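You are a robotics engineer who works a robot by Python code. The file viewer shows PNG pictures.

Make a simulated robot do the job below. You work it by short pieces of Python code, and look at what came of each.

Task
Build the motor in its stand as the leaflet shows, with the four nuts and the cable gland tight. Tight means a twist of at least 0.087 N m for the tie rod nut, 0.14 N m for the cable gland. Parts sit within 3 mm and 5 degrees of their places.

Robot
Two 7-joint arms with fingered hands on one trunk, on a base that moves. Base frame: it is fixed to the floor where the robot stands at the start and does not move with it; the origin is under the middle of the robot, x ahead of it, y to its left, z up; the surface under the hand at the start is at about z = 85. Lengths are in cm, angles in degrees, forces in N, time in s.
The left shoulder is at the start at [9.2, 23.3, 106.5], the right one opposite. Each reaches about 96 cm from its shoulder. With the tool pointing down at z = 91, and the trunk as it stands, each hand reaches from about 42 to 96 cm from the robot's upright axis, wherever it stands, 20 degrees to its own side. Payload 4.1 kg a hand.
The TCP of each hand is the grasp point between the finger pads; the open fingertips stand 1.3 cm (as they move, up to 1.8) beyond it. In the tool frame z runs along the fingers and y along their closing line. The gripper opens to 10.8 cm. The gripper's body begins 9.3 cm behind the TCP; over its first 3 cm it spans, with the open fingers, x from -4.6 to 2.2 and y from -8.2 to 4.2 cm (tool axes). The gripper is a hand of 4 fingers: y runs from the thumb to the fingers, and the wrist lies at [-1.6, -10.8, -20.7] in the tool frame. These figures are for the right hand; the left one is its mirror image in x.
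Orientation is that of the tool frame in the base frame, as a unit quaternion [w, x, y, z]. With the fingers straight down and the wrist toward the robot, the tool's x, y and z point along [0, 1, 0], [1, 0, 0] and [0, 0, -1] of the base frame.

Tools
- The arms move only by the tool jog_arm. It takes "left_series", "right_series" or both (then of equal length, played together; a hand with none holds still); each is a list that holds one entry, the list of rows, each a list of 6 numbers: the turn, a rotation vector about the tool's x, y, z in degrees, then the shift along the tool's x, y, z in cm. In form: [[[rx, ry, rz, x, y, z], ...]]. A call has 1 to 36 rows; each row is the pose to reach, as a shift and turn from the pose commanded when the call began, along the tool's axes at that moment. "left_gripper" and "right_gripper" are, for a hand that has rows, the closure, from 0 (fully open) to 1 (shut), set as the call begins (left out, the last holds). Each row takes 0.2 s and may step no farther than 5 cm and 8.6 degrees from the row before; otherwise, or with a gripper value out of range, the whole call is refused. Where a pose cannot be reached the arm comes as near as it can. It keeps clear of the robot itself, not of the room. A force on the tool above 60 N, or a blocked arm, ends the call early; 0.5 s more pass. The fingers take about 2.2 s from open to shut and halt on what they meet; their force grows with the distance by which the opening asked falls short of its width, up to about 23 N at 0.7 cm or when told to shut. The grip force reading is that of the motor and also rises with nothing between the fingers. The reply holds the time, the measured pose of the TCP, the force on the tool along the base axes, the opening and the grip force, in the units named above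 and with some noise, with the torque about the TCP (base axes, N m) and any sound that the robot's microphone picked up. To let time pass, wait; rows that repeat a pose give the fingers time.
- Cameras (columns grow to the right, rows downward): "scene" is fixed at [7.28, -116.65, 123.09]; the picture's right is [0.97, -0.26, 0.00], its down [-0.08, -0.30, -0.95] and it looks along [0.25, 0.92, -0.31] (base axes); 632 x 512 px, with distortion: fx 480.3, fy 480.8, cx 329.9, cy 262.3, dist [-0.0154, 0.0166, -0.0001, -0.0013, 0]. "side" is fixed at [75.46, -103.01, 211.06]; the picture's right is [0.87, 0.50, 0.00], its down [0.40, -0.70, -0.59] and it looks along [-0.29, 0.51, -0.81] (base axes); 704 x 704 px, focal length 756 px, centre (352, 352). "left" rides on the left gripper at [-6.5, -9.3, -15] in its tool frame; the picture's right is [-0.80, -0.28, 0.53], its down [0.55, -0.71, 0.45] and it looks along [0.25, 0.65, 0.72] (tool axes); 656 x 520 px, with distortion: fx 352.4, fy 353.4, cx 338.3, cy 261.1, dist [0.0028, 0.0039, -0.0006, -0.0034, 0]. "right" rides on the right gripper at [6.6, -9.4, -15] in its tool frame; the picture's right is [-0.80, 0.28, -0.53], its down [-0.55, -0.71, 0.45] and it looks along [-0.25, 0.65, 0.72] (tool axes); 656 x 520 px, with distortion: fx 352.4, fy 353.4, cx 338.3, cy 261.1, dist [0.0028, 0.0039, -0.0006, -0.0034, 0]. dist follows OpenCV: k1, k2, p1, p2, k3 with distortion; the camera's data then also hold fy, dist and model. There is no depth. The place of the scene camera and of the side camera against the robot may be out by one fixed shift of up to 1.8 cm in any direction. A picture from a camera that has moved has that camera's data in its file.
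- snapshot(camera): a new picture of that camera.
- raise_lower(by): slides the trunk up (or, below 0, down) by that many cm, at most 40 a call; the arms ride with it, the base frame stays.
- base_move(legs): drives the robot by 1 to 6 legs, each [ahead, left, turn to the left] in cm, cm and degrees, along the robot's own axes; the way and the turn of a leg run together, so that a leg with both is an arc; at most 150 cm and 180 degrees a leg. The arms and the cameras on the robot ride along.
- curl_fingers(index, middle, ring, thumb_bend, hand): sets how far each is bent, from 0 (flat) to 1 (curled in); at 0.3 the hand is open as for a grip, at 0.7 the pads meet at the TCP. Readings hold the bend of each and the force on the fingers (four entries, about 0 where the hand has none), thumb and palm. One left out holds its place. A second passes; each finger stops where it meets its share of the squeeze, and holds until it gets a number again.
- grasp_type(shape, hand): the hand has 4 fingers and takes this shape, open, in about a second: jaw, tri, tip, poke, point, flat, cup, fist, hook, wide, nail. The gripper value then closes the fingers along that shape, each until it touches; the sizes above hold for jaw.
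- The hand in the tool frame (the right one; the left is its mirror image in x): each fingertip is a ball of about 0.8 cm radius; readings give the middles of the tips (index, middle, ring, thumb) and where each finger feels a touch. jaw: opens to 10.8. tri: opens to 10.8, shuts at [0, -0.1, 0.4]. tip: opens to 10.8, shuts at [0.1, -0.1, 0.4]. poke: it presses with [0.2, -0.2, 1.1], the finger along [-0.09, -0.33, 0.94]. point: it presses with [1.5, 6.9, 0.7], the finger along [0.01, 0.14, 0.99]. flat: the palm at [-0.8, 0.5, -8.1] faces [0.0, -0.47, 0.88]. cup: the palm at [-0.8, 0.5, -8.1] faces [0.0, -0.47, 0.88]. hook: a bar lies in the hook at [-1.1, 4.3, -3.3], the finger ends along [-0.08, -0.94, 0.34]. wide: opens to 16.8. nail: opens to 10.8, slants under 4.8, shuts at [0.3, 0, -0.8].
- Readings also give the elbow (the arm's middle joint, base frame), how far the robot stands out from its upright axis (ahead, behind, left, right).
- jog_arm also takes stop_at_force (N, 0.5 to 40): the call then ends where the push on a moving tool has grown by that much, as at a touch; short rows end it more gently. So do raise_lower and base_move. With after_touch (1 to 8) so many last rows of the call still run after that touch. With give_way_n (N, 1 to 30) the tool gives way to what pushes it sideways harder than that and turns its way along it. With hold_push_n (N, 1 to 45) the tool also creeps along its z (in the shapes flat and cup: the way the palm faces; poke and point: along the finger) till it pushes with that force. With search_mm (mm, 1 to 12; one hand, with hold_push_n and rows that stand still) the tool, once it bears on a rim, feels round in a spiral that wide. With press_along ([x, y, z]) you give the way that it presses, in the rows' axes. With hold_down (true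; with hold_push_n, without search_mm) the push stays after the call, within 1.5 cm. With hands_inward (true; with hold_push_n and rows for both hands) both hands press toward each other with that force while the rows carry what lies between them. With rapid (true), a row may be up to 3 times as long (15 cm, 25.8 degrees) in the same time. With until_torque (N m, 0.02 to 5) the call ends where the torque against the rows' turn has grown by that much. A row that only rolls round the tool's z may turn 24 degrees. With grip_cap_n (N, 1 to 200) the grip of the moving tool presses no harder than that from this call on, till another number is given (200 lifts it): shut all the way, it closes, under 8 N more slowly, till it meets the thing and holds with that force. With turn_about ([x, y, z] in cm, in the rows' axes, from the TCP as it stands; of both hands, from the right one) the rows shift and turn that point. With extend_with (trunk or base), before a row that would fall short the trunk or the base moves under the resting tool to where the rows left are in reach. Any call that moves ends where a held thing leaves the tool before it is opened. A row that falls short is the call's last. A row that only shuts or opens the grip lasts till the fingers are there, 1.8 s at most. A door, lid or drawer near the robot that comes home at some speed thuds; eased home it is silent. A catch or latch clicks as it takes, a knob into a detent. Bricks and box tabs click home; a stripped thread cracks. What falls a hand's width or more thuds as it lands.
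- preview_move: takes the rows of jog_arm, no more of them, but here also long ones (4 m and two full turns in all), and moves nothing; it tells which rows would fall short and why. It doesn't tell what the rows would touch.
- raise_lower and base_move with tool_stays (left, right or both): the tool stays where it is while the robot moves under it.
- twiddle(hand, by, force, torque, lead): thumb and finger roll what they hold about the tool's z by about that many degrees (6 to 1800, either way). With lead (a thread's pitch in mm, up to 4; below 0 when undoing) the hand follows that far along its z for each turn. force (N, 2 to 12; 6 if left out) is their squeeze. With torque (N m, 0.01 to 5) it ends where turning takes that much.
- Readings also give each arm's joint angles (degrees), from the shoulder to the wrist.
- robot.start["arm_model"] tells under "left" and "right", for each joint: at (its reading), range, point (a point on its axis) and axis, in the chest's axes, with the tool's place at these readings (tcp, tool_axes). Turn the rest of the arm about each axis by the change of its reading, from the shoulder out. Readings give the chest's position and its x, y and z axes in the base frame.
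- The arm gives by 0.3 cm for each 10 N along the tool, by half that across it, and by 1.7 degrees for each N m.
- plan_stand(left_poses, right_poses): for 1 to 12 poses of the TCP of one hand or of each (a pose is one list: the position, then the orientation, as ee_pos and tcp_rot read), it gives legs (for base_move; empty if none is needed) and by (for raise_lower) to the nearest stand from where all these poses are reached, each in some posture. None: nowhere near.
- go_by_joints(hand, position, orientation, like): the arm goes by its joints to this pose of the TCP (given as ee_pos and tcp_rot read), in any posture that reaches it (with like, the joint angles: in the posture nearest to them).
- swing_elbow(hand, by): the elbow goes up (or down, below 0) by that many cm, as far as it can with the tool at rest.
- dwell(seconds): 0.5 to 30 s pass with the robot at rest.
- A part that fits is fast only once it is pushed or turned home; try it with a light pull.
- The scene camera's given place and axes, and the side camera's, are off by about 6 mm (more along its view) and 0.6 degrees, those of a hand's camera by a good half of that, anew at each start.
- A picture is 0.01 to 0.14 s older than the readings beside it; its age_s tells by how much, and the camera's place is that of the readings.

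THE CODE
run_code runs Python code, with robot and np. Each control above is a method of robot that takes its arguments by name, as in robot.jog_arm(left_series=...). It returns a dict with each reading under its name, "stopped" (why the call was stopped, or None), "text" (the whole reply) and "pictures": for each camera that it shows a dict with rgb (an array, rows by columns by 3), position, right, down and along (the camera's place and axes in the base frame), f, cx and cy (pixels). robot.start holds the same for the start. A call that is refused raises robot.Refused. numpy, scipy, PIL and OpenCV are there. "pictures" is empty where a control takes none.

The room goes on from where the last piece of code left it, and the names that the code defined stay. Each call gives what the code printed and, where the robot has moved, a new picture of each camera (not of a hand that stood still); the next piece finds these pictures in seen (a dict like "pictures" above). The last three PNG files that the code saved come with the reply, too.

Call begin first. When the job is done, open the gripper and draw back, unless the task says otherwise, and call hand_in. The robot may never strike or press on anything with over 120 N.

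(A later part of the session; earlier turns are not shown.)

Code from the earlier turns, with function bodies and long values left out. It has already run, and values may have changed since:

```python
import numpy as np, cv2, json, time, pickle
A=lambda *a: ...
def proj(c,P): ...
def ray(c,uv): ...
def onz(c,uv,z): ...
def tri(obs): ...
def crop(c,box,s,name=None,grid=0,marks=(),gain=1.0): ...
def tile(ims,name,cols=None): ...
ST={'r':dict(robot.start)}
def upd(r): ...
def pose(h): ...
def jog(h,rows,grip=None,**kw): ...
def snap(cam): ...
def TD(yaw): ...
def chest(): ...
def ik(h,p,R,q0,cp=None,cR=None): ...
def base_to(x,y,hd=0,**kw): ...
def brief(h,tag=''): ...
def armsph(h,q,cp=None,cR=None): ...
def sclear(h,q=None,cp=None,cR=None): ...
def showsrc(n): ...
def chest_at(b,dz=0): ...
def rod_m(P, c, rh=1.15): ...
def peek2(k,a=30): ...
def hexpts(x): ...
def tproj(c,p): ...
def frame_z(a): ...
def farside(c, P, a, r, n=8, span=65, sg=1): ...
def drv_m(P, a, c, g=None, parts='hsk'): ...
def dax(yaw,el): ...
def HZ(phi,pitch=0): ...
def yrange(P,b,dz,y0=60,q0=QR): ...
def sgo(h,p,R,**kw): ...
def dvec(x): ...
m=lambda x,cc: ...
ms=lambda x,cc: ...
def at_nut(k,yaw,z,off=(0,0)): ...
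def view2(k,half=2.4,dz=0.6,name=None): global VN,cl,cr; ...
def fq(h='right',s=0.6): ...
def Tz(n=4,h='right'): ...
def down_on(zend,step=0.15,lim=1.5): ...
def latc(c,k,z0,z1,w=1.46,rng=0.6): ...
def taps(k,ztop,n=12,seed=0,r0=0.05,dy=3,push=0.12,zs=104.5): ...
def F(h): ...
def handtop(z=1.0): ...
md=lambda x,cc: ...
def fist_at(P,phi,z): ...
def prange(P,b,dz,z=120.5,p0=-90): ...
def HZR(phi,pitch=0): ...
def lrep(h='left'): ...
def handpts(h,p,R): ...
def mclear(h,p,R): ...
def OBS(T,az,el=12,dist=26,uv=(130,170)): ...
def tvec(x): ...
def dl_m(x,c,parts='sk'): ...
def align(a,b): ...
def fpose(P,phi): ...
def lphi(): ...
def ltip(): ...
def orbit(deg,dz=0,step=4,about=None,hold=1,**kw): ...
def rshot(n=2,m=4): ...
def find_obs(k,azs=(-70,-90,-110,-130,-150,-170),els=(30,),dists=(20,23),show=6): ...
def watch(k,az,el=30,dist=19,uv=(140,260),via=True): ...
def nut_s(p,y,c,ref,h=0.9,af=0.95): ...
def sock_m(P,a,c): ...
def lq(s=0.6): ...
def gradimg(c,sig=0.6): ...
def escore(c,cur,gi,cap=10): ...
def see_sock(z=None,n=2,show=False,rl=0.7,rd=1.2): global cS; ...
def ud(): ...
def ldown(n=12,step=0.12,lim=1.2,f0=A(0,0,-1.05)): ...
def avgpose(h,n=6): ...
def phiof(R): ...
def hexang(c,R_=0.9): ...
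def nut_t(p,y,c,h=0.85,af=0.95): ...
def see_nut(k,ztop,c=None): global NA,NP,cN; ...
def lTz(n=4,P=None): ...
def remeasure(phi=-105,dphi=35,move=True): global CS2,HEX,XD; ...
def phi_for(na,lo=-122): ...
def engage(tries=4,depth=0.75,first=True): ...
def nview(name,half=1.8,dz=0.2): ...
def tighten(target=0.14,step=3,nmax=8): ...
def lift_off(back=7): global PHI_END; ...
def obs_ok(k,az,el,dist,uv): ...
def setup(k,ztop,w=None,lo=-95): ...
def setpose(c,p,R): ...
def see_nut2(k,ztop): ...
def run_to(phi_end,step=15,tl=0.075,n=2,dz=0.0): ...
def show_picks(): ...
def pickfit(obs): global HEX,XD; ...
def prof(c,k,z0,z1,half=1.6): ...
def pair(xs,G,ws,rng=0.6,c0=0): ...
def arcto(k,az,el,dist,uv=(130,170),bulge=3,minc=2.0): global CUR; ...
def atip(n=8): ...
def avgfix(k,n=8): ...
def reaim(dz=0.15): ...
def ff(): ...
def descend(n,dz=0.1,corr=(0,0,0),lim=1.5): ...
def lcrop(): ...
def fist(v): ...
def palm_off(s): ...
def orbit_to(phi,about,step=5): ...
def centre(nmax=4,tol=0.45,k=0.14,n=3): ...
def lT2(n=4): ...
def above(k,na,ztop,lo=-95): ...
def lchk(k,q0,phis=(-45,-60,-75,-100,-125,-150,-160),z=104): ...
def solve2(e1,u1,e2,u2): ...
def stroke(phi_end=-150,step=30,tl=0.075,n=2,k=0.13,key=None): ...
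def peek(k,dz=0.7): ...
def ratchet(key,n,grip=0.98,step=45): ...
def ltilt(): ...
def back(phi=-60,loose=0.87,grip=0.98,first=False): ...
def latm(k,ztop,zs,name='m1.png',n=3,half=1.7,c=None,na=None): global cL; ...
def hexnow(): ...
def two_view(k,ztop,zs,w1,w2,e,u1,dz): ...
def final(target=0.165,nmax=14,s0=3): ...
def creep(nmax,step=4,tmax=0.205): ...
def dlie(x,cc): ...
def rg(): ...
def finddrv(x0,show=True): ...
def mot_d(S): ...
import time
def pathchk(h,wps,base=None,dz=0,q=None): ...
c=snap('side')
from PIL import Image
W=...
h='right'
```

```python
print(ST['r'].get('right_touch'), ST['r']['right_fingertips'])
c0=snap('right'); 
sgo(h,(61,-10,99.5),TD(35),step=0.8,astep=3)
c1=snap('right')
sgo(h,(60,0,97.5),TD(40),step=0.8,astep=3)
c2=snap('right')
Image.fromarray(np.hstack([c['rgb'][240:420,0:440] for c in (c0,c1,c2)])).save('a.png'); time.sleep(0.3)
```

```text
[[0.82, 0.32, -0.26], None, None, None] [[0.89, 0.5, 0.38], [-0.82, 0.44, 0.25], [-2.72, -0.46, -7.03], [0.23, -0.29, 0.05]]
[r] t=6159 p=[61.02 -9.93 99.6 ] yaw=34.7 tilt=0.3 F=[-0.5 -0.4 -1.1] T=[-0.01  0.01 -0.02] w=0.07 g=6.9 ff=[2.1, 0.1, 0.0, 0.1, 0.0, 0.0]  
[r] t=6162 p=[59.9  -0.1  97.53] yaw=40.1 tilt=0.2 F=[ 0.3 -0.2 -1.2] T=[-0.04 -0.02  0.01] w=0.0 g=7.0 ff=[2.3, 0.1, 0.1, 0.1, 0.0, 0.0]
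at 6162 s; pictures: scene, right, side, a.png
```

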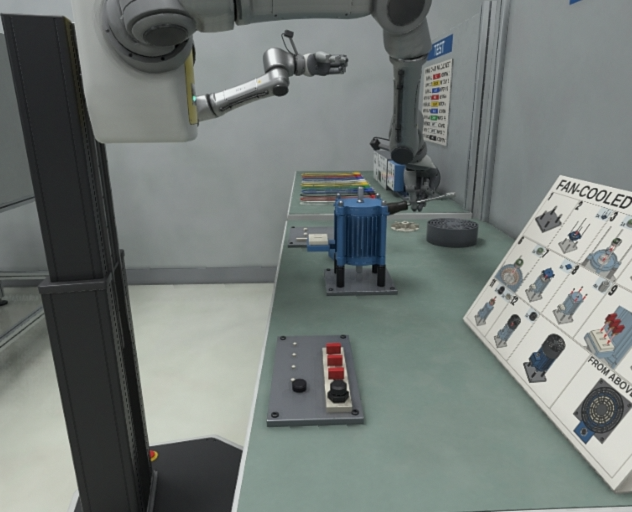

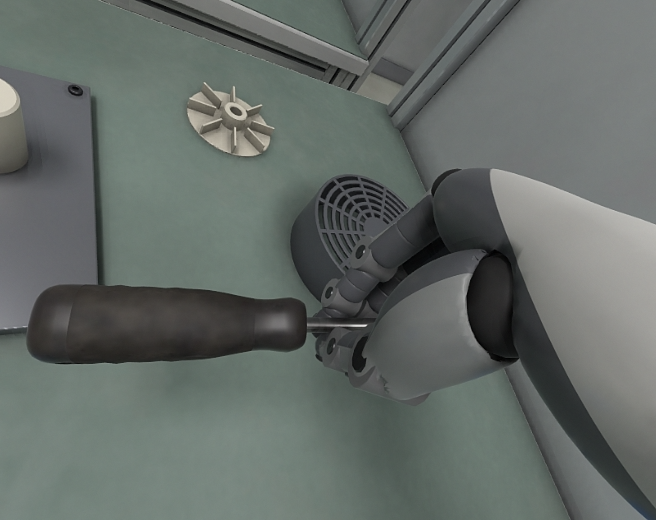

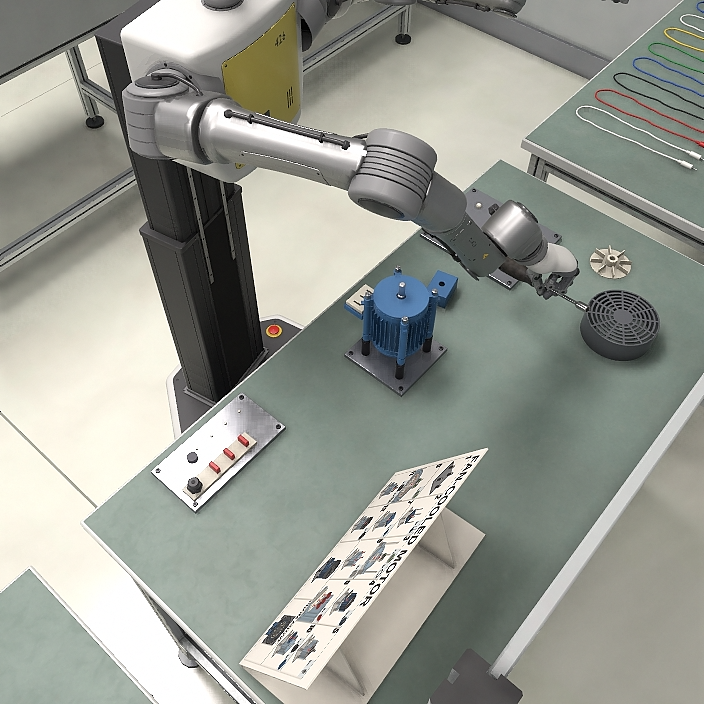

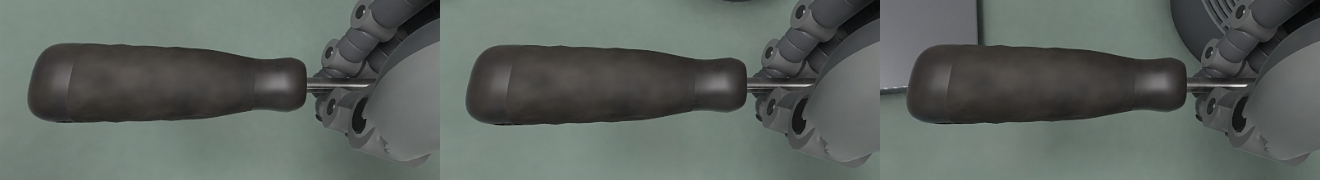

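```python
base_to(-7.5,2,0,tool_stays='right'); brief(h)
for p,R in [((58,12,97.5),TD(50)),((54,25,97.5),TD(65)),((47.5,36.9,96),TD(85.5))]:
    sgo(h,p,R,step=0.9,astep=3)
```

```text
base [-7.44, 1.8, -0.3] None 
[r] t=6166 p=[59.9  -0.09 97.54] yaw=40.2 tilt=0.1 F=[ 0.   0.  -0.8] T=[ 0.02 -0.02  0.02] w=0.07 g=7.3 ff=[2.3, 0.0, 0.0, 0.0, 0.0, 0.1]  
[r] t=6169 p=[58.14 12.   97.51] yaw=49.8 tilt=0.3 F=[-0.4 -0.3 -0.3] T=[ 0.01  0.01 -0.01] w=0.0 g=7.6 ff=[2.2, 0.0, 0.0, 0.0, 0.0, 0.1]  
[r] t=6173 p=[53.85 25.07 97.58] yaw=64.9 tilt=0.1 F=[ 0.2  0.5 -0.7] T=[-0.04  0.02 -0.02] w=0.09 g=7.2 ff=[2.0, 0.0, 0.0, 0.0, 0.1, 0.0]  
[r] t=6178 p=[47.58 36.97 95.99] yaw=85.5 tilt=0.3 F=[-0.2  0.2 -1. ] T=[ 0.01  0.03 -0.01] w=0.03 g=6.9 ff=[0.0, 0.0, 0.0, 0.1, 0.1, 0.0]
at 6178 s; pictures: scene, right, left, side
```

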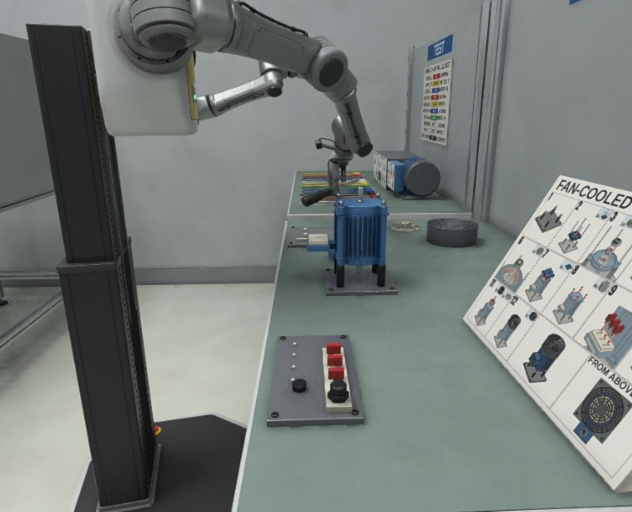

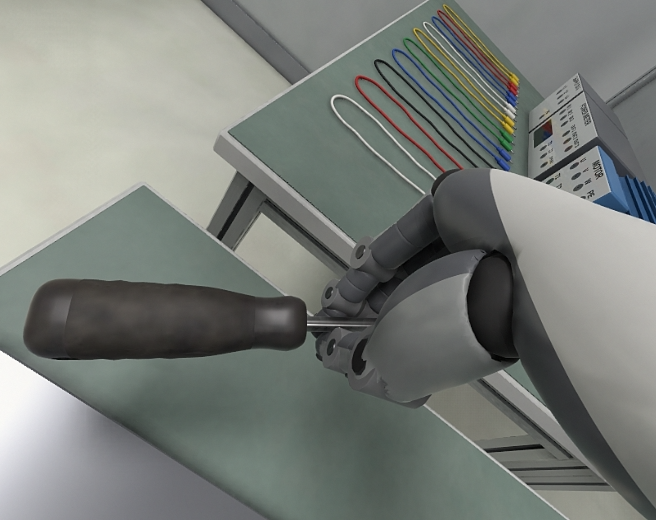

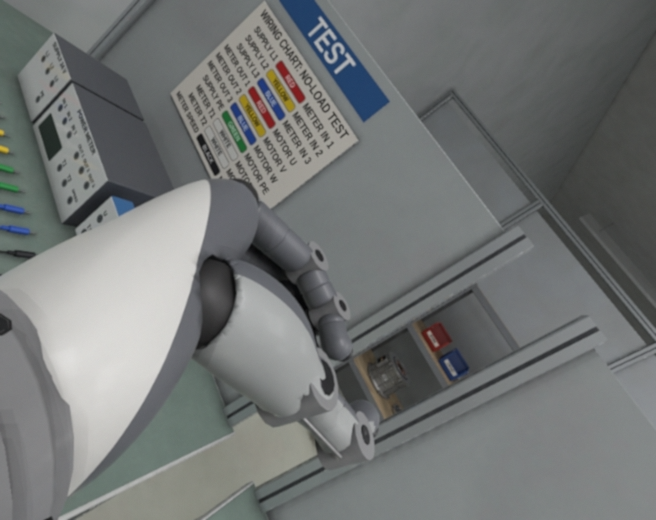

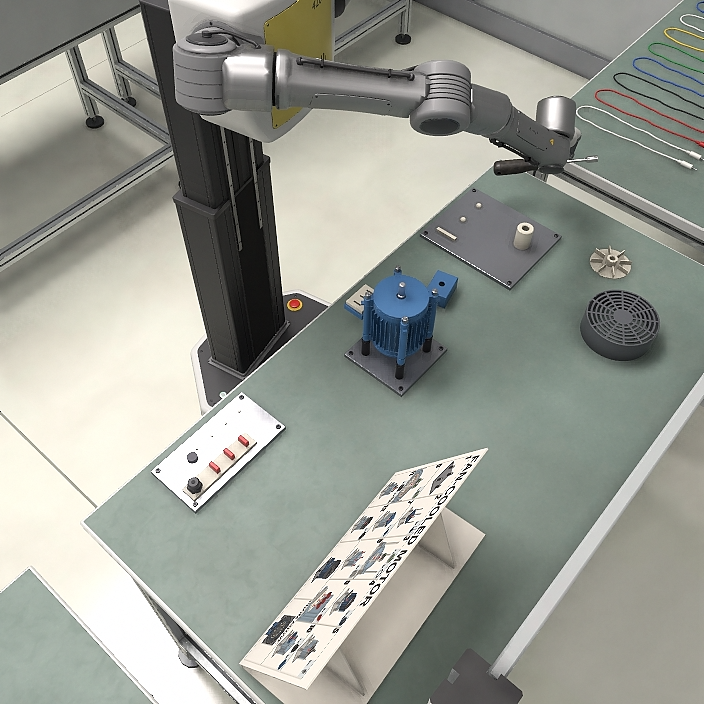

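```python
cs=seen['side']; cc=seen['scene']
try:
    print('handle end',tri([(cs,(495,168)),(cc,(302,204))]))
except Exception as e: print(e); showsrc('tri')
sgo(h,(46.2,36.9,93.5),TD(85.5),step=0.6,astep=3)
sgo(h,(46.6,36.9,90.5),TD(85.5),step=0.4,astep=3)
sgo(h,(47.3,36.9,88.3),TD(85.5),step=0.4,astep=3)
```

```text
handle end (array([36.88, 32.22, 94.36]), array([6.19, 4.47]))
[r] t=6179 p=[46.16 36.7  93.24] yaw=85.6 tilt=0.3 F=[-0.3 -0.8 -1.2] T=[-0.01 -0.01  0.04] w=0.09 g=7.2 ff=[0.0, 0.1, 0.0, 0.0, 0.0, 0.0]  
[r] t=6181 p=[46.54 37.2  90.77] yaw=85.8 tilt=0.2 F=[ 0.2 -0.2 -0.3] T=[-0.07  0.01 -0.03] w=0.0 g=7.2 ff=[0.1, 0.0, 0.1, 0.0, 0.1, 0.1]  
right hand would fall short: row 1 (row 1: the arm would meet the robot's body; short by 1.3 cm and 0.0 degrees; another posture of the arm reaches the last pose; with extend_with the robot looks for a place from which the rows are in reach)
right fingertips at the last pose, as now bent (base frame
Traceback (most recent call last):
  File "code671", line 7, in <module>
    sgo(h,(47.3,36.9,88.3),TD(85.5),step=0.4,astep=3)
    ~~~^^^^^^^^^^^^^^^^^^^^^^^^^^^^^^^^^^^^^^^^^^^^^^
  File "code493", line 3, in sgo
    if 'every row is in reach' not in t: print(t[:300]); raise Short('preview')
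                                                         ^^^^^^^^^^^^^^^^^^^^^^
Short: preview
at 6181 s; pictures: scene, right, side
```

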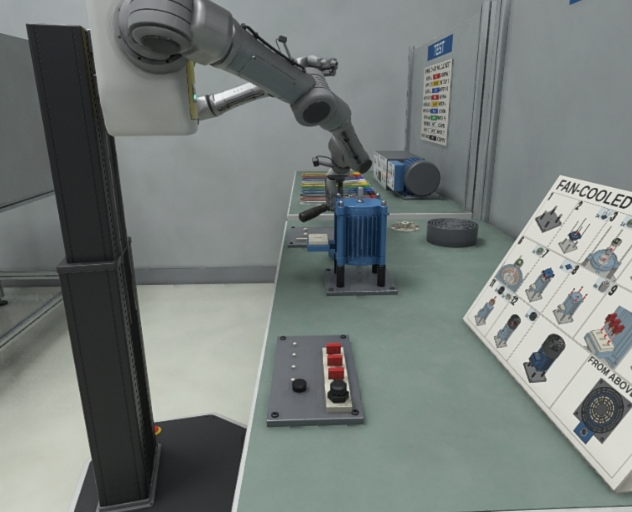

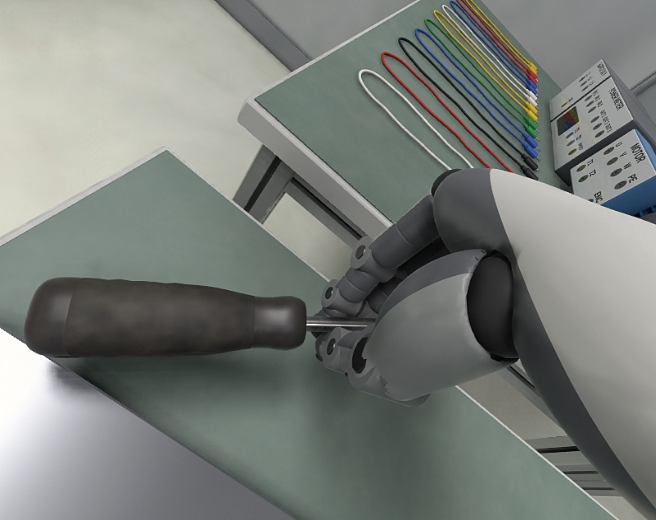

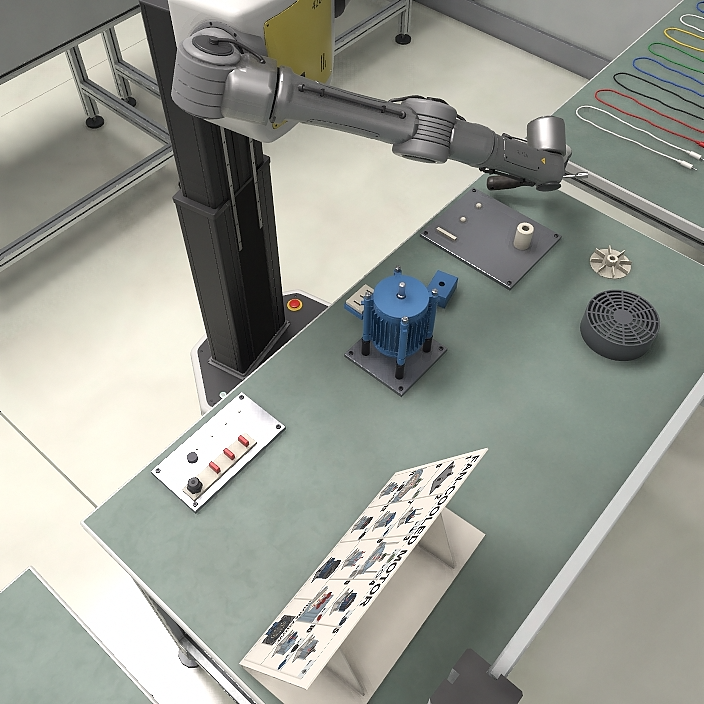

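```python
cs=seen['side']; cc=seen['scene']; cr=seen['right']
he=tri([(cs,(488,182)),(cr,(27,318))]); print('handle end',he, tri([(cc,(300,218)),(cr,(27,318))]))
p,R=pose('right'); print(p, R.T@(he[0]-p)); d=he[0]-p; print('yaw',np.degrees(np.arctan2(d[1],d[0])),'droop',np.degrees(np.arctan2(-d[2],np.hypot(d[0],d[1]))),np.linalg.norm(d))
print(ST['r']['right_joint angles'])
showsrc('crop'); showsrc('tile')
```

```text
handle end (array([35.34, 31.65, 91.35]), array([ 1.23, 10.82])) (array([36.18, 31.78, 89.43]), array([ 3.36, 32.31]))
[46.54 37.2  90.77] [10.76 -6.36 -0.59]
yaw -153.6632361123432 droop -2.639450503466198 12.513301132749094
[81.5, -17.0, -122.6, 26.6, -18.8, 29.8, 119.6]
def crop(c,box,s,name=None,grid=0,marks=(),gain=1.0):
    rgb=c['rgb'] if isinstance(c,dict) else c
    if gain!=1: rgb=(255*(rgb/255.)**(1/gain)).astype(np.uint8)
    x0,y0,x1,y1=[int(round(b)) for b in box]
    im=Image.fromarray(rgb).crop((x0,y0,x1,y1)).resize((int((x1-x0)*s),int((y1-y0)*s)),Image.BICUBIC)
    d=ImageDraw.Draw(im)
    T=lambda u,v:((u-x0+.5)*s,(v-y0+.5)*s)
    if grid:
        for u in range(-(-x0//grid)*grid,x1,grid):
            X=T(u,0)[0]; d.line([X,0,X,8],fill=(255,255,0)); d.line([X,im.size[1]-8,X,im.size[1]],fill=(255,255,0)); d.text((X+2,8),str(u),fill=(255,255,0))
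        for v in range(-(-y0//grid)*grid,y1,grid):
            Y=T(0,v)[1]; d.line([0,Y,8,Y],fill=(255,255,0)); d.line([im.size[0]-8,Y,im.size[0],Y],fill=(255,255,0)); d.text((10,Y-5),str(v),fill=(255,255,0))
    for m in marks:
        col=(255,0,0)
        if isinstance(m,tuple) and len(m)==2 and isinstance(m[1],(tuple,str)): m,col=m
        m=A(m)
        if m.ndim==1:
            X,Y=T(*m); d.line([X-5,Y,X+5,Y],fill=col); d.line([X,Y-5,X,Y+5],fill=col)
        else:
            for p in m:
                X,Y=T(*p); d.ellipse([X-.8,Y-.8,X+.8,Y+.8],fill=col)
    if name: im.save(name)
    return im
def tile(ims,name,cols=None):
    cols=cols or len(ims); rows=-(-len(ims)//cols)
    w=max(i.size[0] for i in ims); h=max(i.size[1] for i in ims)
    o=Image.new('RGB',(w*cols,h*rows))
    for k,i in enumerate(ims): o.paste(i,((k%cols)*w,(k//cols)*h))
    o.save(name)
at 6181 s; pictures: none, as the robot has not moved
```

```python
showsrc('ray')
rd=ray(cr,(27,318)); print(rd)
o=A(cr['position']); dd=rd[1] if isinstance(rd,tuple) else rd
pts=[o+dd*t/np.linalg.norm(dd) for t in np.arange(16,28,1.0)]
for q in pts: print(q.round(1), round(np.linalg.norm(q-p),1), proj(cs,q).round(0), proj(cc,q).round(0))
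tile([crop(cs,(470,130,610,220),5,grid=10),crop(cc,(280,160,380,240),5,grid=10)],'a.png'); time.sleep(0.3)
```

```text
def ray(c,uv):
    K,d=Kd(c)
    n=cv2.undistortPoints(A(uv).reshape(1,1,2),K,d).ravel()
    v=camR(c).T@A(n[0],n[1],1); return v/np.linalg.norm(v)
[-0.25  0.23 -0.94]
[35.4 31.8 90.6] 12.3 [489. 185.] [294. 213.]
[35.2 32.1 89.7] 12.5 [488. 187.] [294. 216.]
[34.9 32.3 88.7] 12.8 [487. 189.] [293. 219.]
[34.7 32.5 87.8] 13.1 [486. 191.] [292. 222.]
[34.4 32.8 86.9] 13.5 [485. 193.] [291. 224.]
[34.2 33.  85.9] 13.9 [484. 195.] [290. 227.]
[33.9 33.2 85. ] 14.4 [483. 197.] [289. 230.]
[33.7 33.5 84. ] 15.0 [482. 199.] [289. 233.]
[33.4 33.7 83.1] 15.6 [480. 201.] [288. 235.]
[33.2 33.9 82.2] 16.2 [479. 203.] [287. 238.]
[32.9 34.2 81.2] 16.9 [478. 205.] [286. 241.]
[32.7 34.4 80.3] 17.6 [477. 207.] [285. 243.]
at 6181 s; pictures: a.png
```

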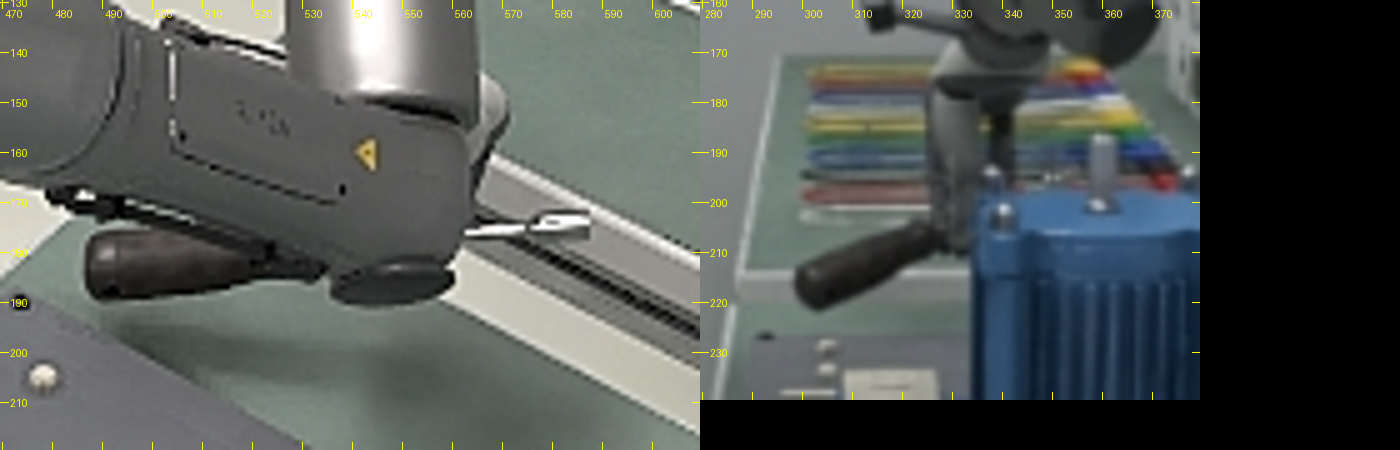

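```python
r=upd(robot.raise_lower(by=-6,tool_stays='right')); brief(h); print(r['stopped'],chest()[0])
sgo(h,(46.8,36.9,90.3),TD(57),step=0.5,astep=2.5)
sgo(h,(46.8,36.9,88.0),TD(57),step=0.4,astep=2.5)
```

```text
[r] t=6183 p=[46.61 36.96 90.7 ] yaw=85.8 tilt=0.3 F=[ 0.1 -0.1 -1.4] T=[ 0.   -0.01  0.01] w=0.03 g=7.1 ff=[0.1, 0.1, 0.0, 0.0, 0.1, 0.0]  
None [ -7.22   2.33 130.06]
[r] t=6186 p=[46.75 36.94 90.32] yaw=59.0 tilt=0.4 F=[ 0.1 -0.2 -1.3] T=[-0.01  0.   -0.02] w=0.13 g=7.3 ff=[0.0, 0.0, 0.1, 0.1, 0.0, 0.1]  
right hand would fall short: row 1 (row 1: the arm would meet the robot's body; short by 2.2 cm and 2.0 degrees; another posture of the arm reaches the last pose; with extend_with the robot looks for a place from which the rows are in reach)
right fingertips at the last pose, as now bent (base frame
Traceback (most recent call last):
  File "code674", line 3, in <module>
    sgo(h,(46.8,36.9,88.0),TD(57),step=0.4,astep=2.5)
    ~~~^^^^^^^^^^^^^^^^^^^^^^^^^^^^^^^^^^^^^^^^^^^^^^
  File "code493", line 3, in sgo
    if 'every row is in reach' not in t: print(t[:300]); raise Short('preview')
                                                         ^^^^^^^^^^^^^^^^^^^^^^
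Short: preview
at 6186 s; pictures: scene, right, left, side
```

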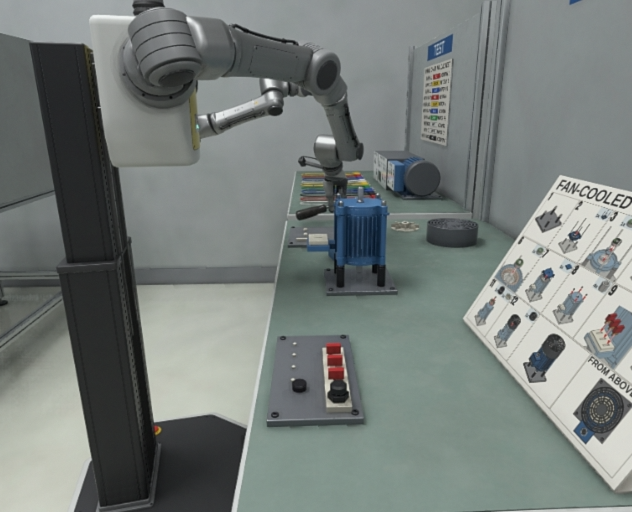

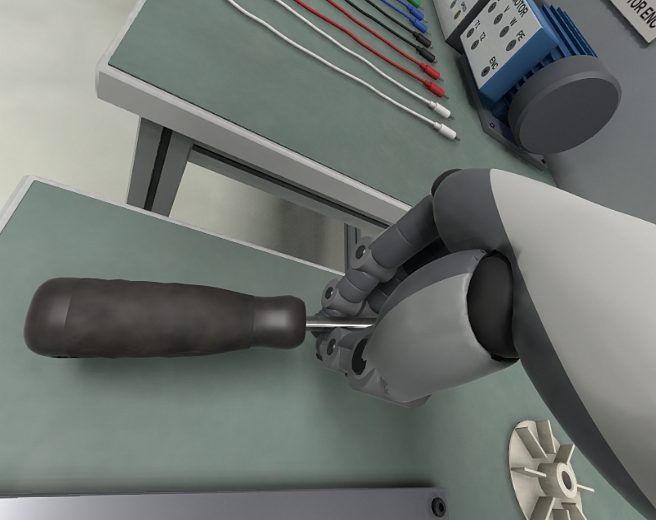

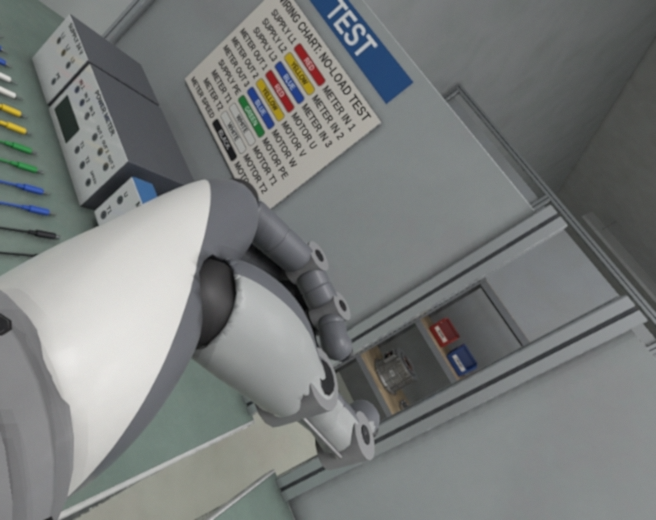

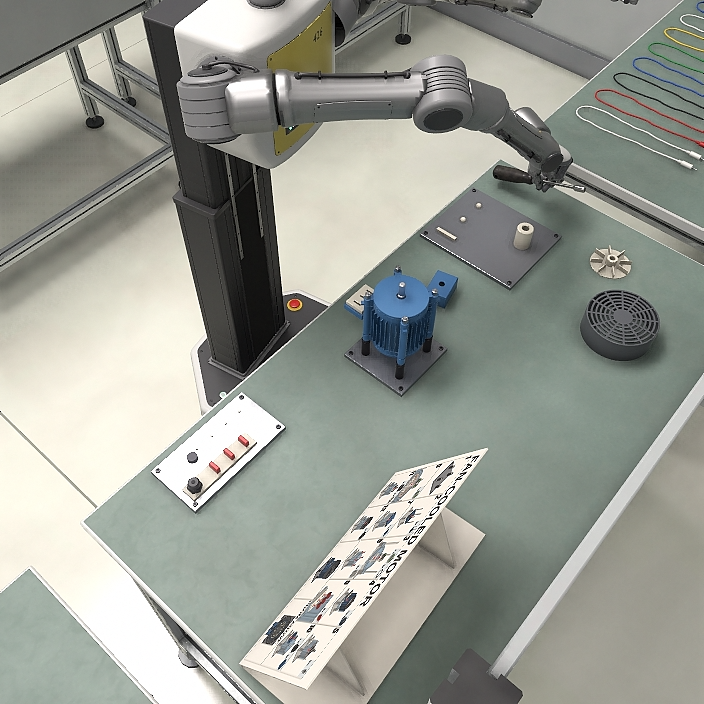

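```python
r=upd(robot.raise_lower(by=-2.5)); brief(h)
r=upd(robot.raise_lower(by=-1.3,stop_at_force=3)); brief(h)
c=snap('right'); crop(c,(0,200,460,440),2,'a.png'); time.sleep(0.3)
```

```text
[r] t=6187 p=[46.69 36.89 87.86] yaw=59.0 tilt=0.3 F=[-0.5  0.3 -1.4] T=[ 0.01 -0.01  0.01] w=0.03 g=6.4 ff=[0.0, 0.0, 0.0, 0.0, 0.0, 0.1]  
[r] t=6188 p=[46.77 36.95 86.54] yaw=59.0 tilt=0.3 F=[-0.4  0.1 -1. ] T=[0.   0.03 0.04] w=0.11 g=7.4 ff=[0.1, 0.0, 0.0, 0.1, 0.0, 0.0]
at 6188 s; pictures: scene, right, left, side, a.png
```

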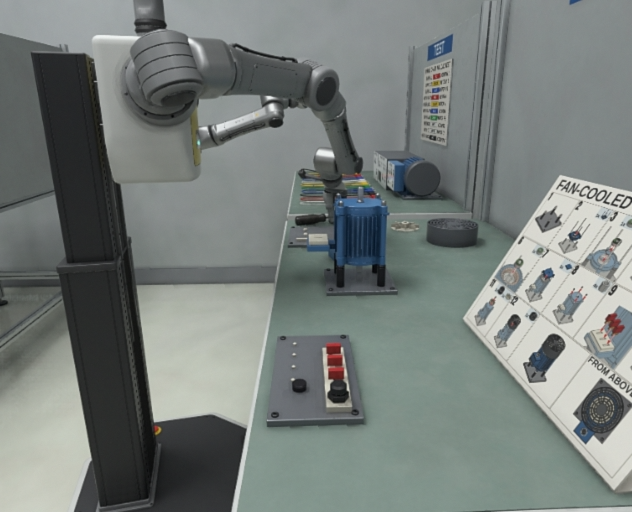

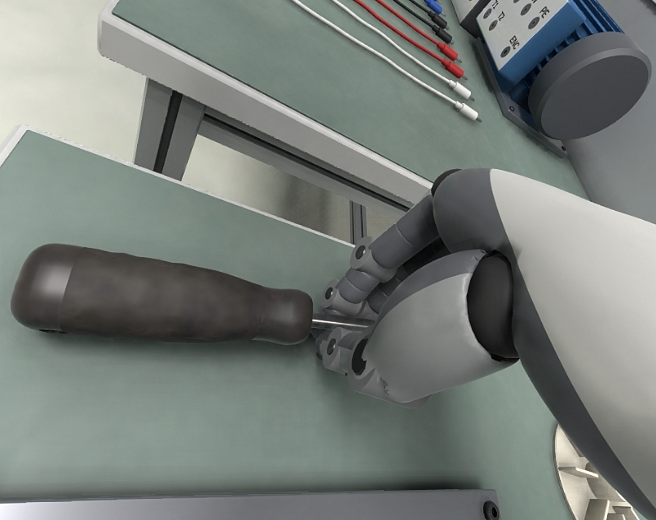

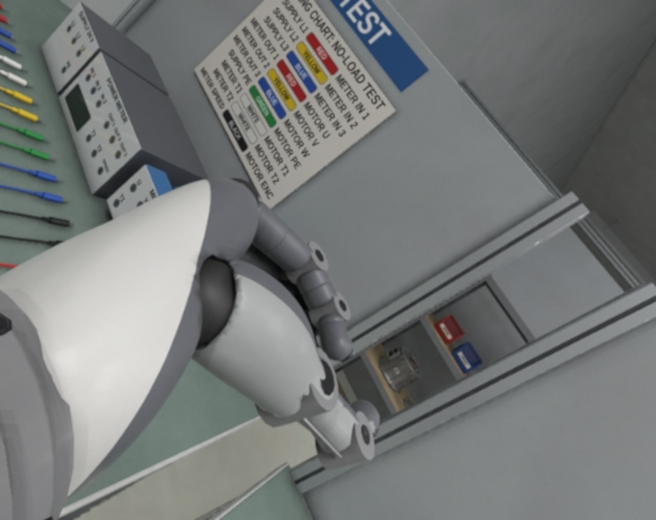

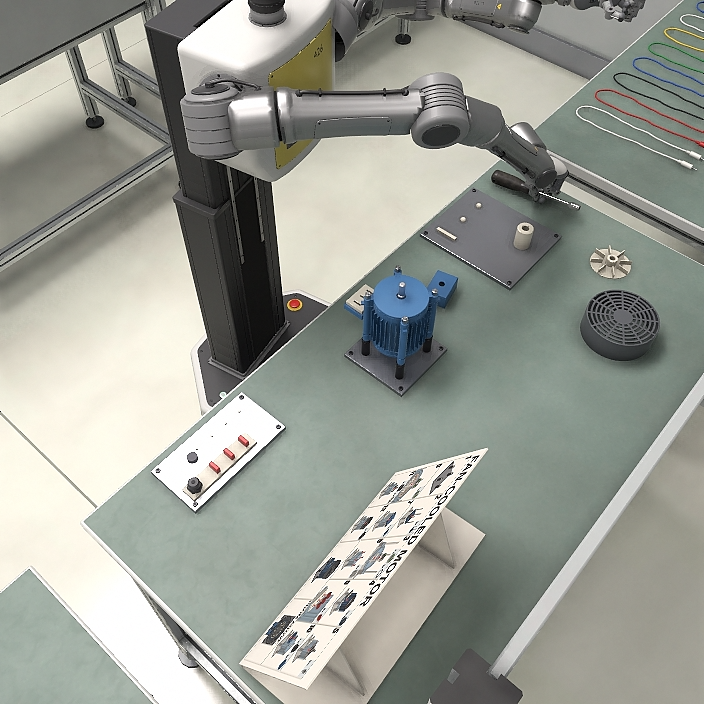

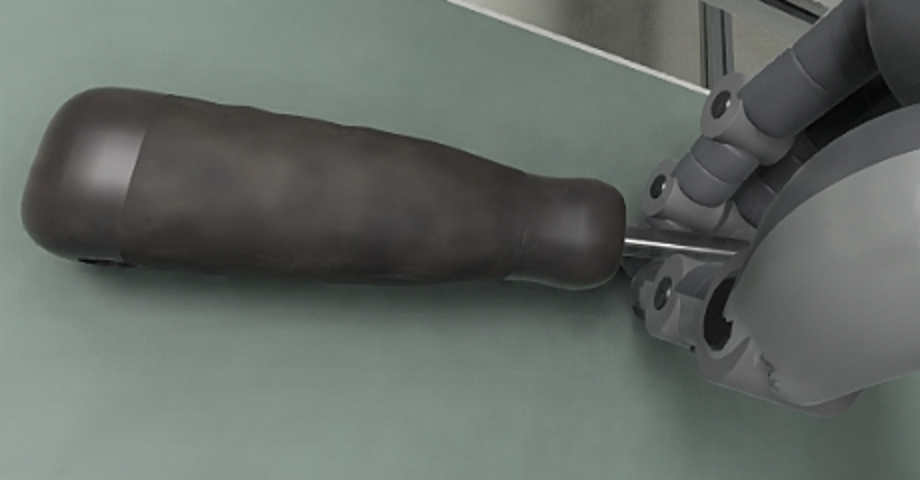

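```python
Z6=[0]*6
for g in (0.9,0.8,0.68):
    jog(h,[Z6]*3,grip=g); brief(h)
r=upd(robot.raise_lower(by=3)); brief(h)
r=upd(robot.raise_lower(by=9)); brief(h)
upd(robot.dwell(seconds=2))
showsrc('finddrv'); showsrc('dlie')
```

```text
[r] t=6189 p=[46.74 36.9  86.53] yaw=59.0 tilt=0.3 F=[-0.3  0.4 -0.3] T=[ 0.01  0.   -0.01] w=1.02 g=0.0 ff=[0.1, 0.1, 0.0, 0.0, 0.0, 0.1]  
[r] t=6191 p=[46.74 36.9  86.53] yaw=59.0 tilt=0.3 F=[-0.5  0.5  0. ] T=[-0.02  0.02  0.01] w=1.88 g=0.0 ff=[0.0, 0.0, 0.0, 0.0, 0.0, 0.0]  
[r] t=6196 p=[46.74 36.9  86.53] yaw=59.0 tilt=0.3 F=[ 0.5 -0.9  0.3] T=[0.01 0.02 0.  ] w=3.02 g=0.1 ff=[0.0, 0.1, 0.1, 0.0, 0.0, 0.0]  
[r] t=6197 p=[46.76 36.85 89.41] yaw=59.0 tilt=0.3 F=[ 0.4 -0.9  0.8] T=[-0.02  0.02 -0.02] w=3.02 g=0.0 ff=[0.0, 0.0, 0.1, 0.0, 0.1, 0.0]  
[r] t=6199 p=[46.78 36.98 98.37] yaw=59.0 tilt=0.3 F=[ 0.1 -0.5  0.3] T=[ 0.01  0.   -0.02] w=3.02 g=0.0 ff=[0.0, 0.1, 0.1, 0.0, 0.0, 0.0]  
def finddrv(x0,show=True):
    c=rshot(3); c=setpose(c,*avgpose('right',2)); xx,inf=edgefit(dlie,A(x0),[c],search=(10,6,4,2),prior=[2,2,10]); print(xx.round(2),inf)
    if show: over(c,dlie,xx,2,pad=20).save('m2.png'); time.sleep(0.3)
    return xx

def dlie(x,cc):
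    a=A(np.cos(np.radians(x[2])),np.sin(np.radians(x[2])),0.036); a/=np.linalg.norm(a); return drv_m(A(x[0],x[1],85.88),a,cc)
at 6201 s; pictures: scene, right, left, side
```

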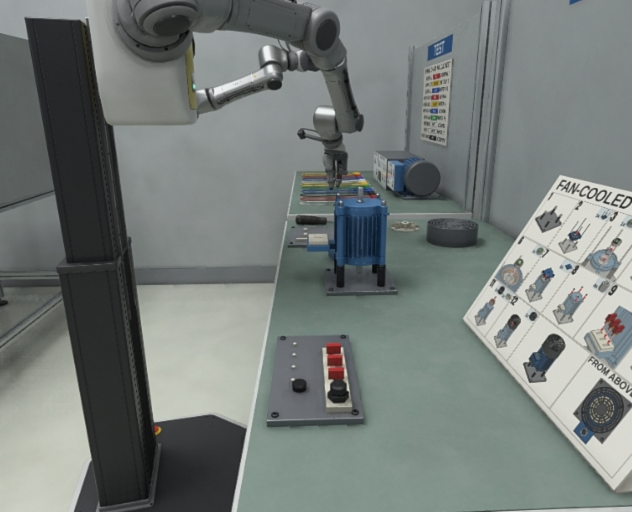

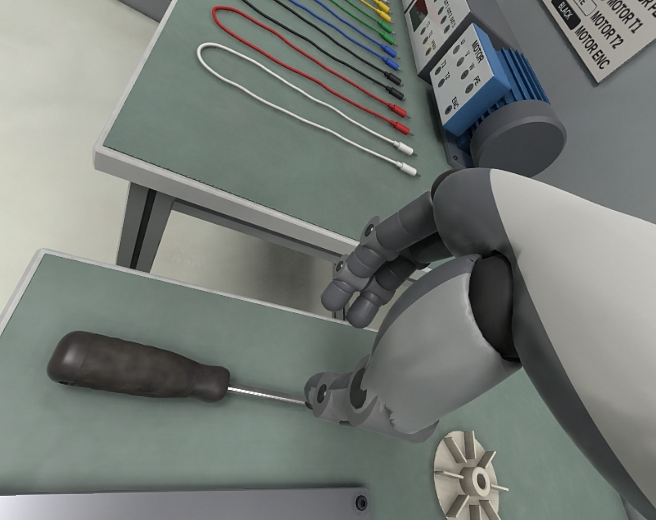

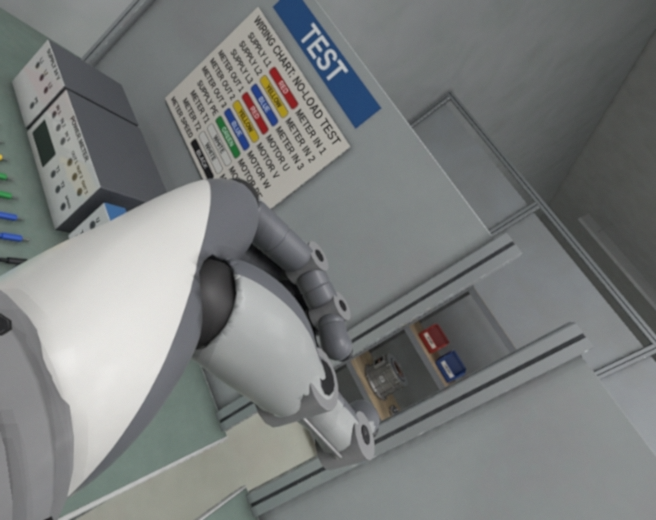

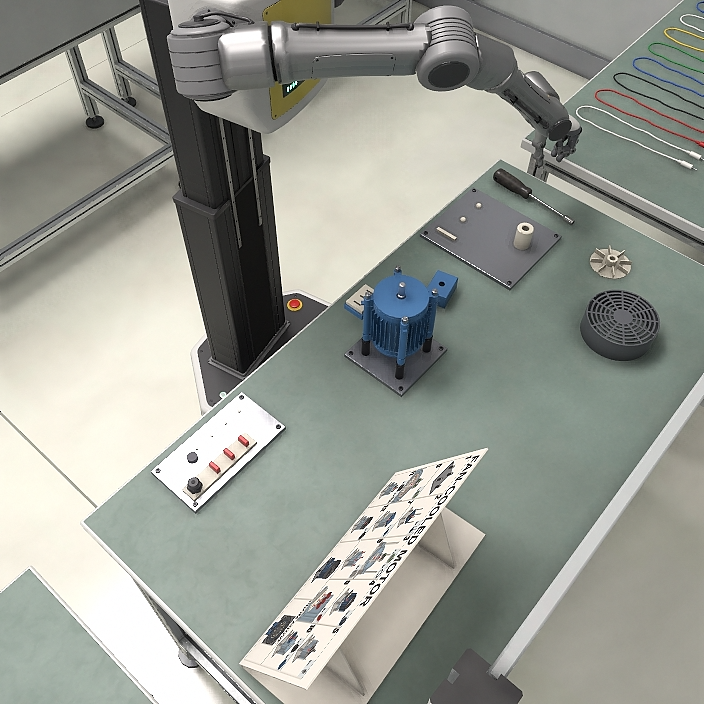

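```python
c0=robot.start['pictures']['side']; c1=seen['side']
tile([crop(c0,(470,140,620,260),4,grid=20),crop(c1,(470,140,620,260),4,grid=20)],'a.png'); time.sleep(0.3)
cr=seen['right']
e=onz(cr,(48,358),86.6); n=onz(cr,(229,386),86.3); print(e,n,np.degrees(np.arctan2((e-n)[1],(e-n)[0])))
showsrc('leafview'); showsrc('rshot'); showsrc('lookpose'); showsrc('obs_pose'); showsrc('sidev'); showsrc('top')
import os; print([f for f in os.listdir('.') if f.endswith('png')])
```

```text
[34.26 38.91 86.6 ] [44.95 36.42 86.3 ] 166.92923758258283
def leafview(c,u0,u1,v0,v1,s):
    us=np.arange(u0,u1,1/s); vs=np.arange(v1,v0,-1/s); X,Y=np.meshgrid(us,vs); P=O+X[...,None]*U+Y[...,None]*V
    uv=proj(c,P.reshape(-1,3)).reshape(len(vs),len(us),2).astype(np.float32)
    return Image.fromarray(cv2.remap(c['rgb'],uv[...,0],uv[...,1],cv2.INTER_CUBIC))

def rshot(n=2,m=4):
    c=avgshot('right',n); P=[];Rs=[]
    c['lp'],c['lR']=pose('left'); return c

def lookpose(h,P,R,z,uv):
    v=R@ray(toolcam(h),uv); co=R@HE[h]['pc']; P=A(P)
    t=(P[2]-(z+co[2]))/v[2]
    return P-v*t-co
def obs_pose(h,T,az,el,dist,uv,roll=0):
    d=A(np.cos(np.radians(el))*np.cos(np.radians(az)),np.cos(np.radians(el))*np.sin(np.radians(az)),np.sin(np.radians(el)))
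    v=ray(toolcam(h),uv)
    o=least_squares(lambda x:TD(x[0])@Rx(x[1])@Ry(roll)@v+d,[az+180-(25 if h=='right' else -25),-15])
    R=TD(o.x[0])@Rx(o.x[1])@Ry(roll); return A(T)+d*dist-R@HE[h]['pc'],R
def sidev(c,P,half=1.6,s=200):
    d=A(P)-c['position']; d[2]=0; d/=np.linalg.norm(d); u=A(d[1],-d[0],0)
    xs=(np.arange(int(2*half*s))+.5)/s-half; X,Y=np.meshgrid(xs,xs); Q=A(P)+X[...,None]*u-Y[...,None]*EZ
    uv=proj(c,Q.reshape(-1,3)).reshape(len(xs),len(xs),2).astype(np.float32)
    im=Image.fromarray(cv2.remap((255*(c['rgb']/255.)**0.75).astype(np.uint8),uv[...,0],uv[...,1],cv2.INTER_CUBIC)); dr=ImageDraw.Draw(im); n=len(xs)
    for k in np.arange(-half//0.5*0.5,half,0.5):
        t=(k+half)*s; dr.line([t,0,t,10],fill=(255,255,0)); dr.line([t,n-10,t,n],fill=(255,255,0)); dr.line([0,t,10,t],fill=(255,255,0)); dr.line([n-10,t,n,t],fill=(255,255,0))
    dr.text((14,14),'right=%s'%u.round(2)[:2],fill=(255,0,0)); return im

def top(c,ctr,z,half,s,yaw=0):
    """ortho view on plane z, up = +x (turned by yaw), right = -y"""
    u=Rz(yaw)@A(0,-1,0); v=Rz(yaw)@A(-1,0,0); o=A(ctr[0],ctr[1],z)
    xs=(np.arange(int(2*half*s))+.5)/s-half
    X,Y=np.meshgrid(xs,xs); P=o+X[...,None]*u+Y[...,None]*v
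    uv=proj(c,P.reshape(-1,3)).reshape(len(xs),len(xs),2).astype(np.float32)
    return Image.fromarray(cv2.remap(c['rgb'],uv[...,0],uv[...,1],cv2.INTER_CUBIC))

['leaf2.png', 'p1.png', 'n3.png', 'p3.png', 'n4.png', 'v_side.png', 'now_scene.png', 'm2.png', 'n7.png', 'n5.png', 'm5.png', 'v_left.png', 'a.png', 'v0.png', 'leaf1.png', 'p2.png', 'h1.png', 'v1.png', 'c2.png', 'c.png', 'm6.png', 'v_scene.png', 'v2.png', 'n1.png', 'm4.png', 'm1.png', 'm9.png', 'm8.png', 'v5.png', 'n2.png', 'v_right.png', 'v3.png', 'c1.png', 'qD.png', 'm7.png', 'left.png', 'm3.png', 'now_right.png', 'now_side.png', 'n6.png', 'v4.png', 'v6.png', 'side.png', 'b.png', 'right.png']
at 6201 s; pictures: a.png
```

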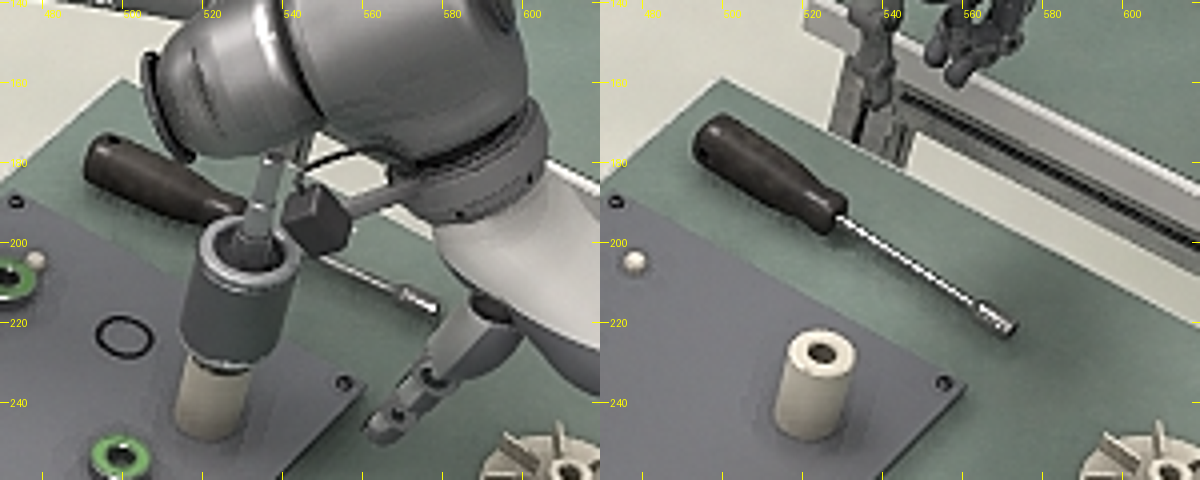

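View /tmp/leaf2.png

```text
The path /tmp/leaf2.png does not exist. Please provide a valid path.
```

```python
print(os.getcwd())
Image.open('leaf1.png').save('a.png'); Image.open('leaf2.png').save('b.png'); time.sleep(0.4)
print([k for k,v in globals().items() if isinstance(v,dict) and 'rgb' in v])
```

```text
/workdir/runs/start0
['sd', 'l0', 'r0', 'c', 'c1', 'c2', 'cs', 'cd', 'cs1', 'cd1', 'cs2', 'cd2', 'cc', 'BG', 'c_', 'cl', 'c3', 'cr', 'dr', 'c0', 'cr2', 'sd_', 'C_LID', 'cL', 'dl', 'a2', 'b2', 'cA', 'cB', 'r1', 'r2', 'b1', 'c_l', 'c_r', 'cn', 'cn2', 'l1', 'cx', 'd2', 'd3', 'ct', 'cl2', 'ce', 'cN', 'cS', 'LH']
at 6201 s; pictures: a.png, b.png
```

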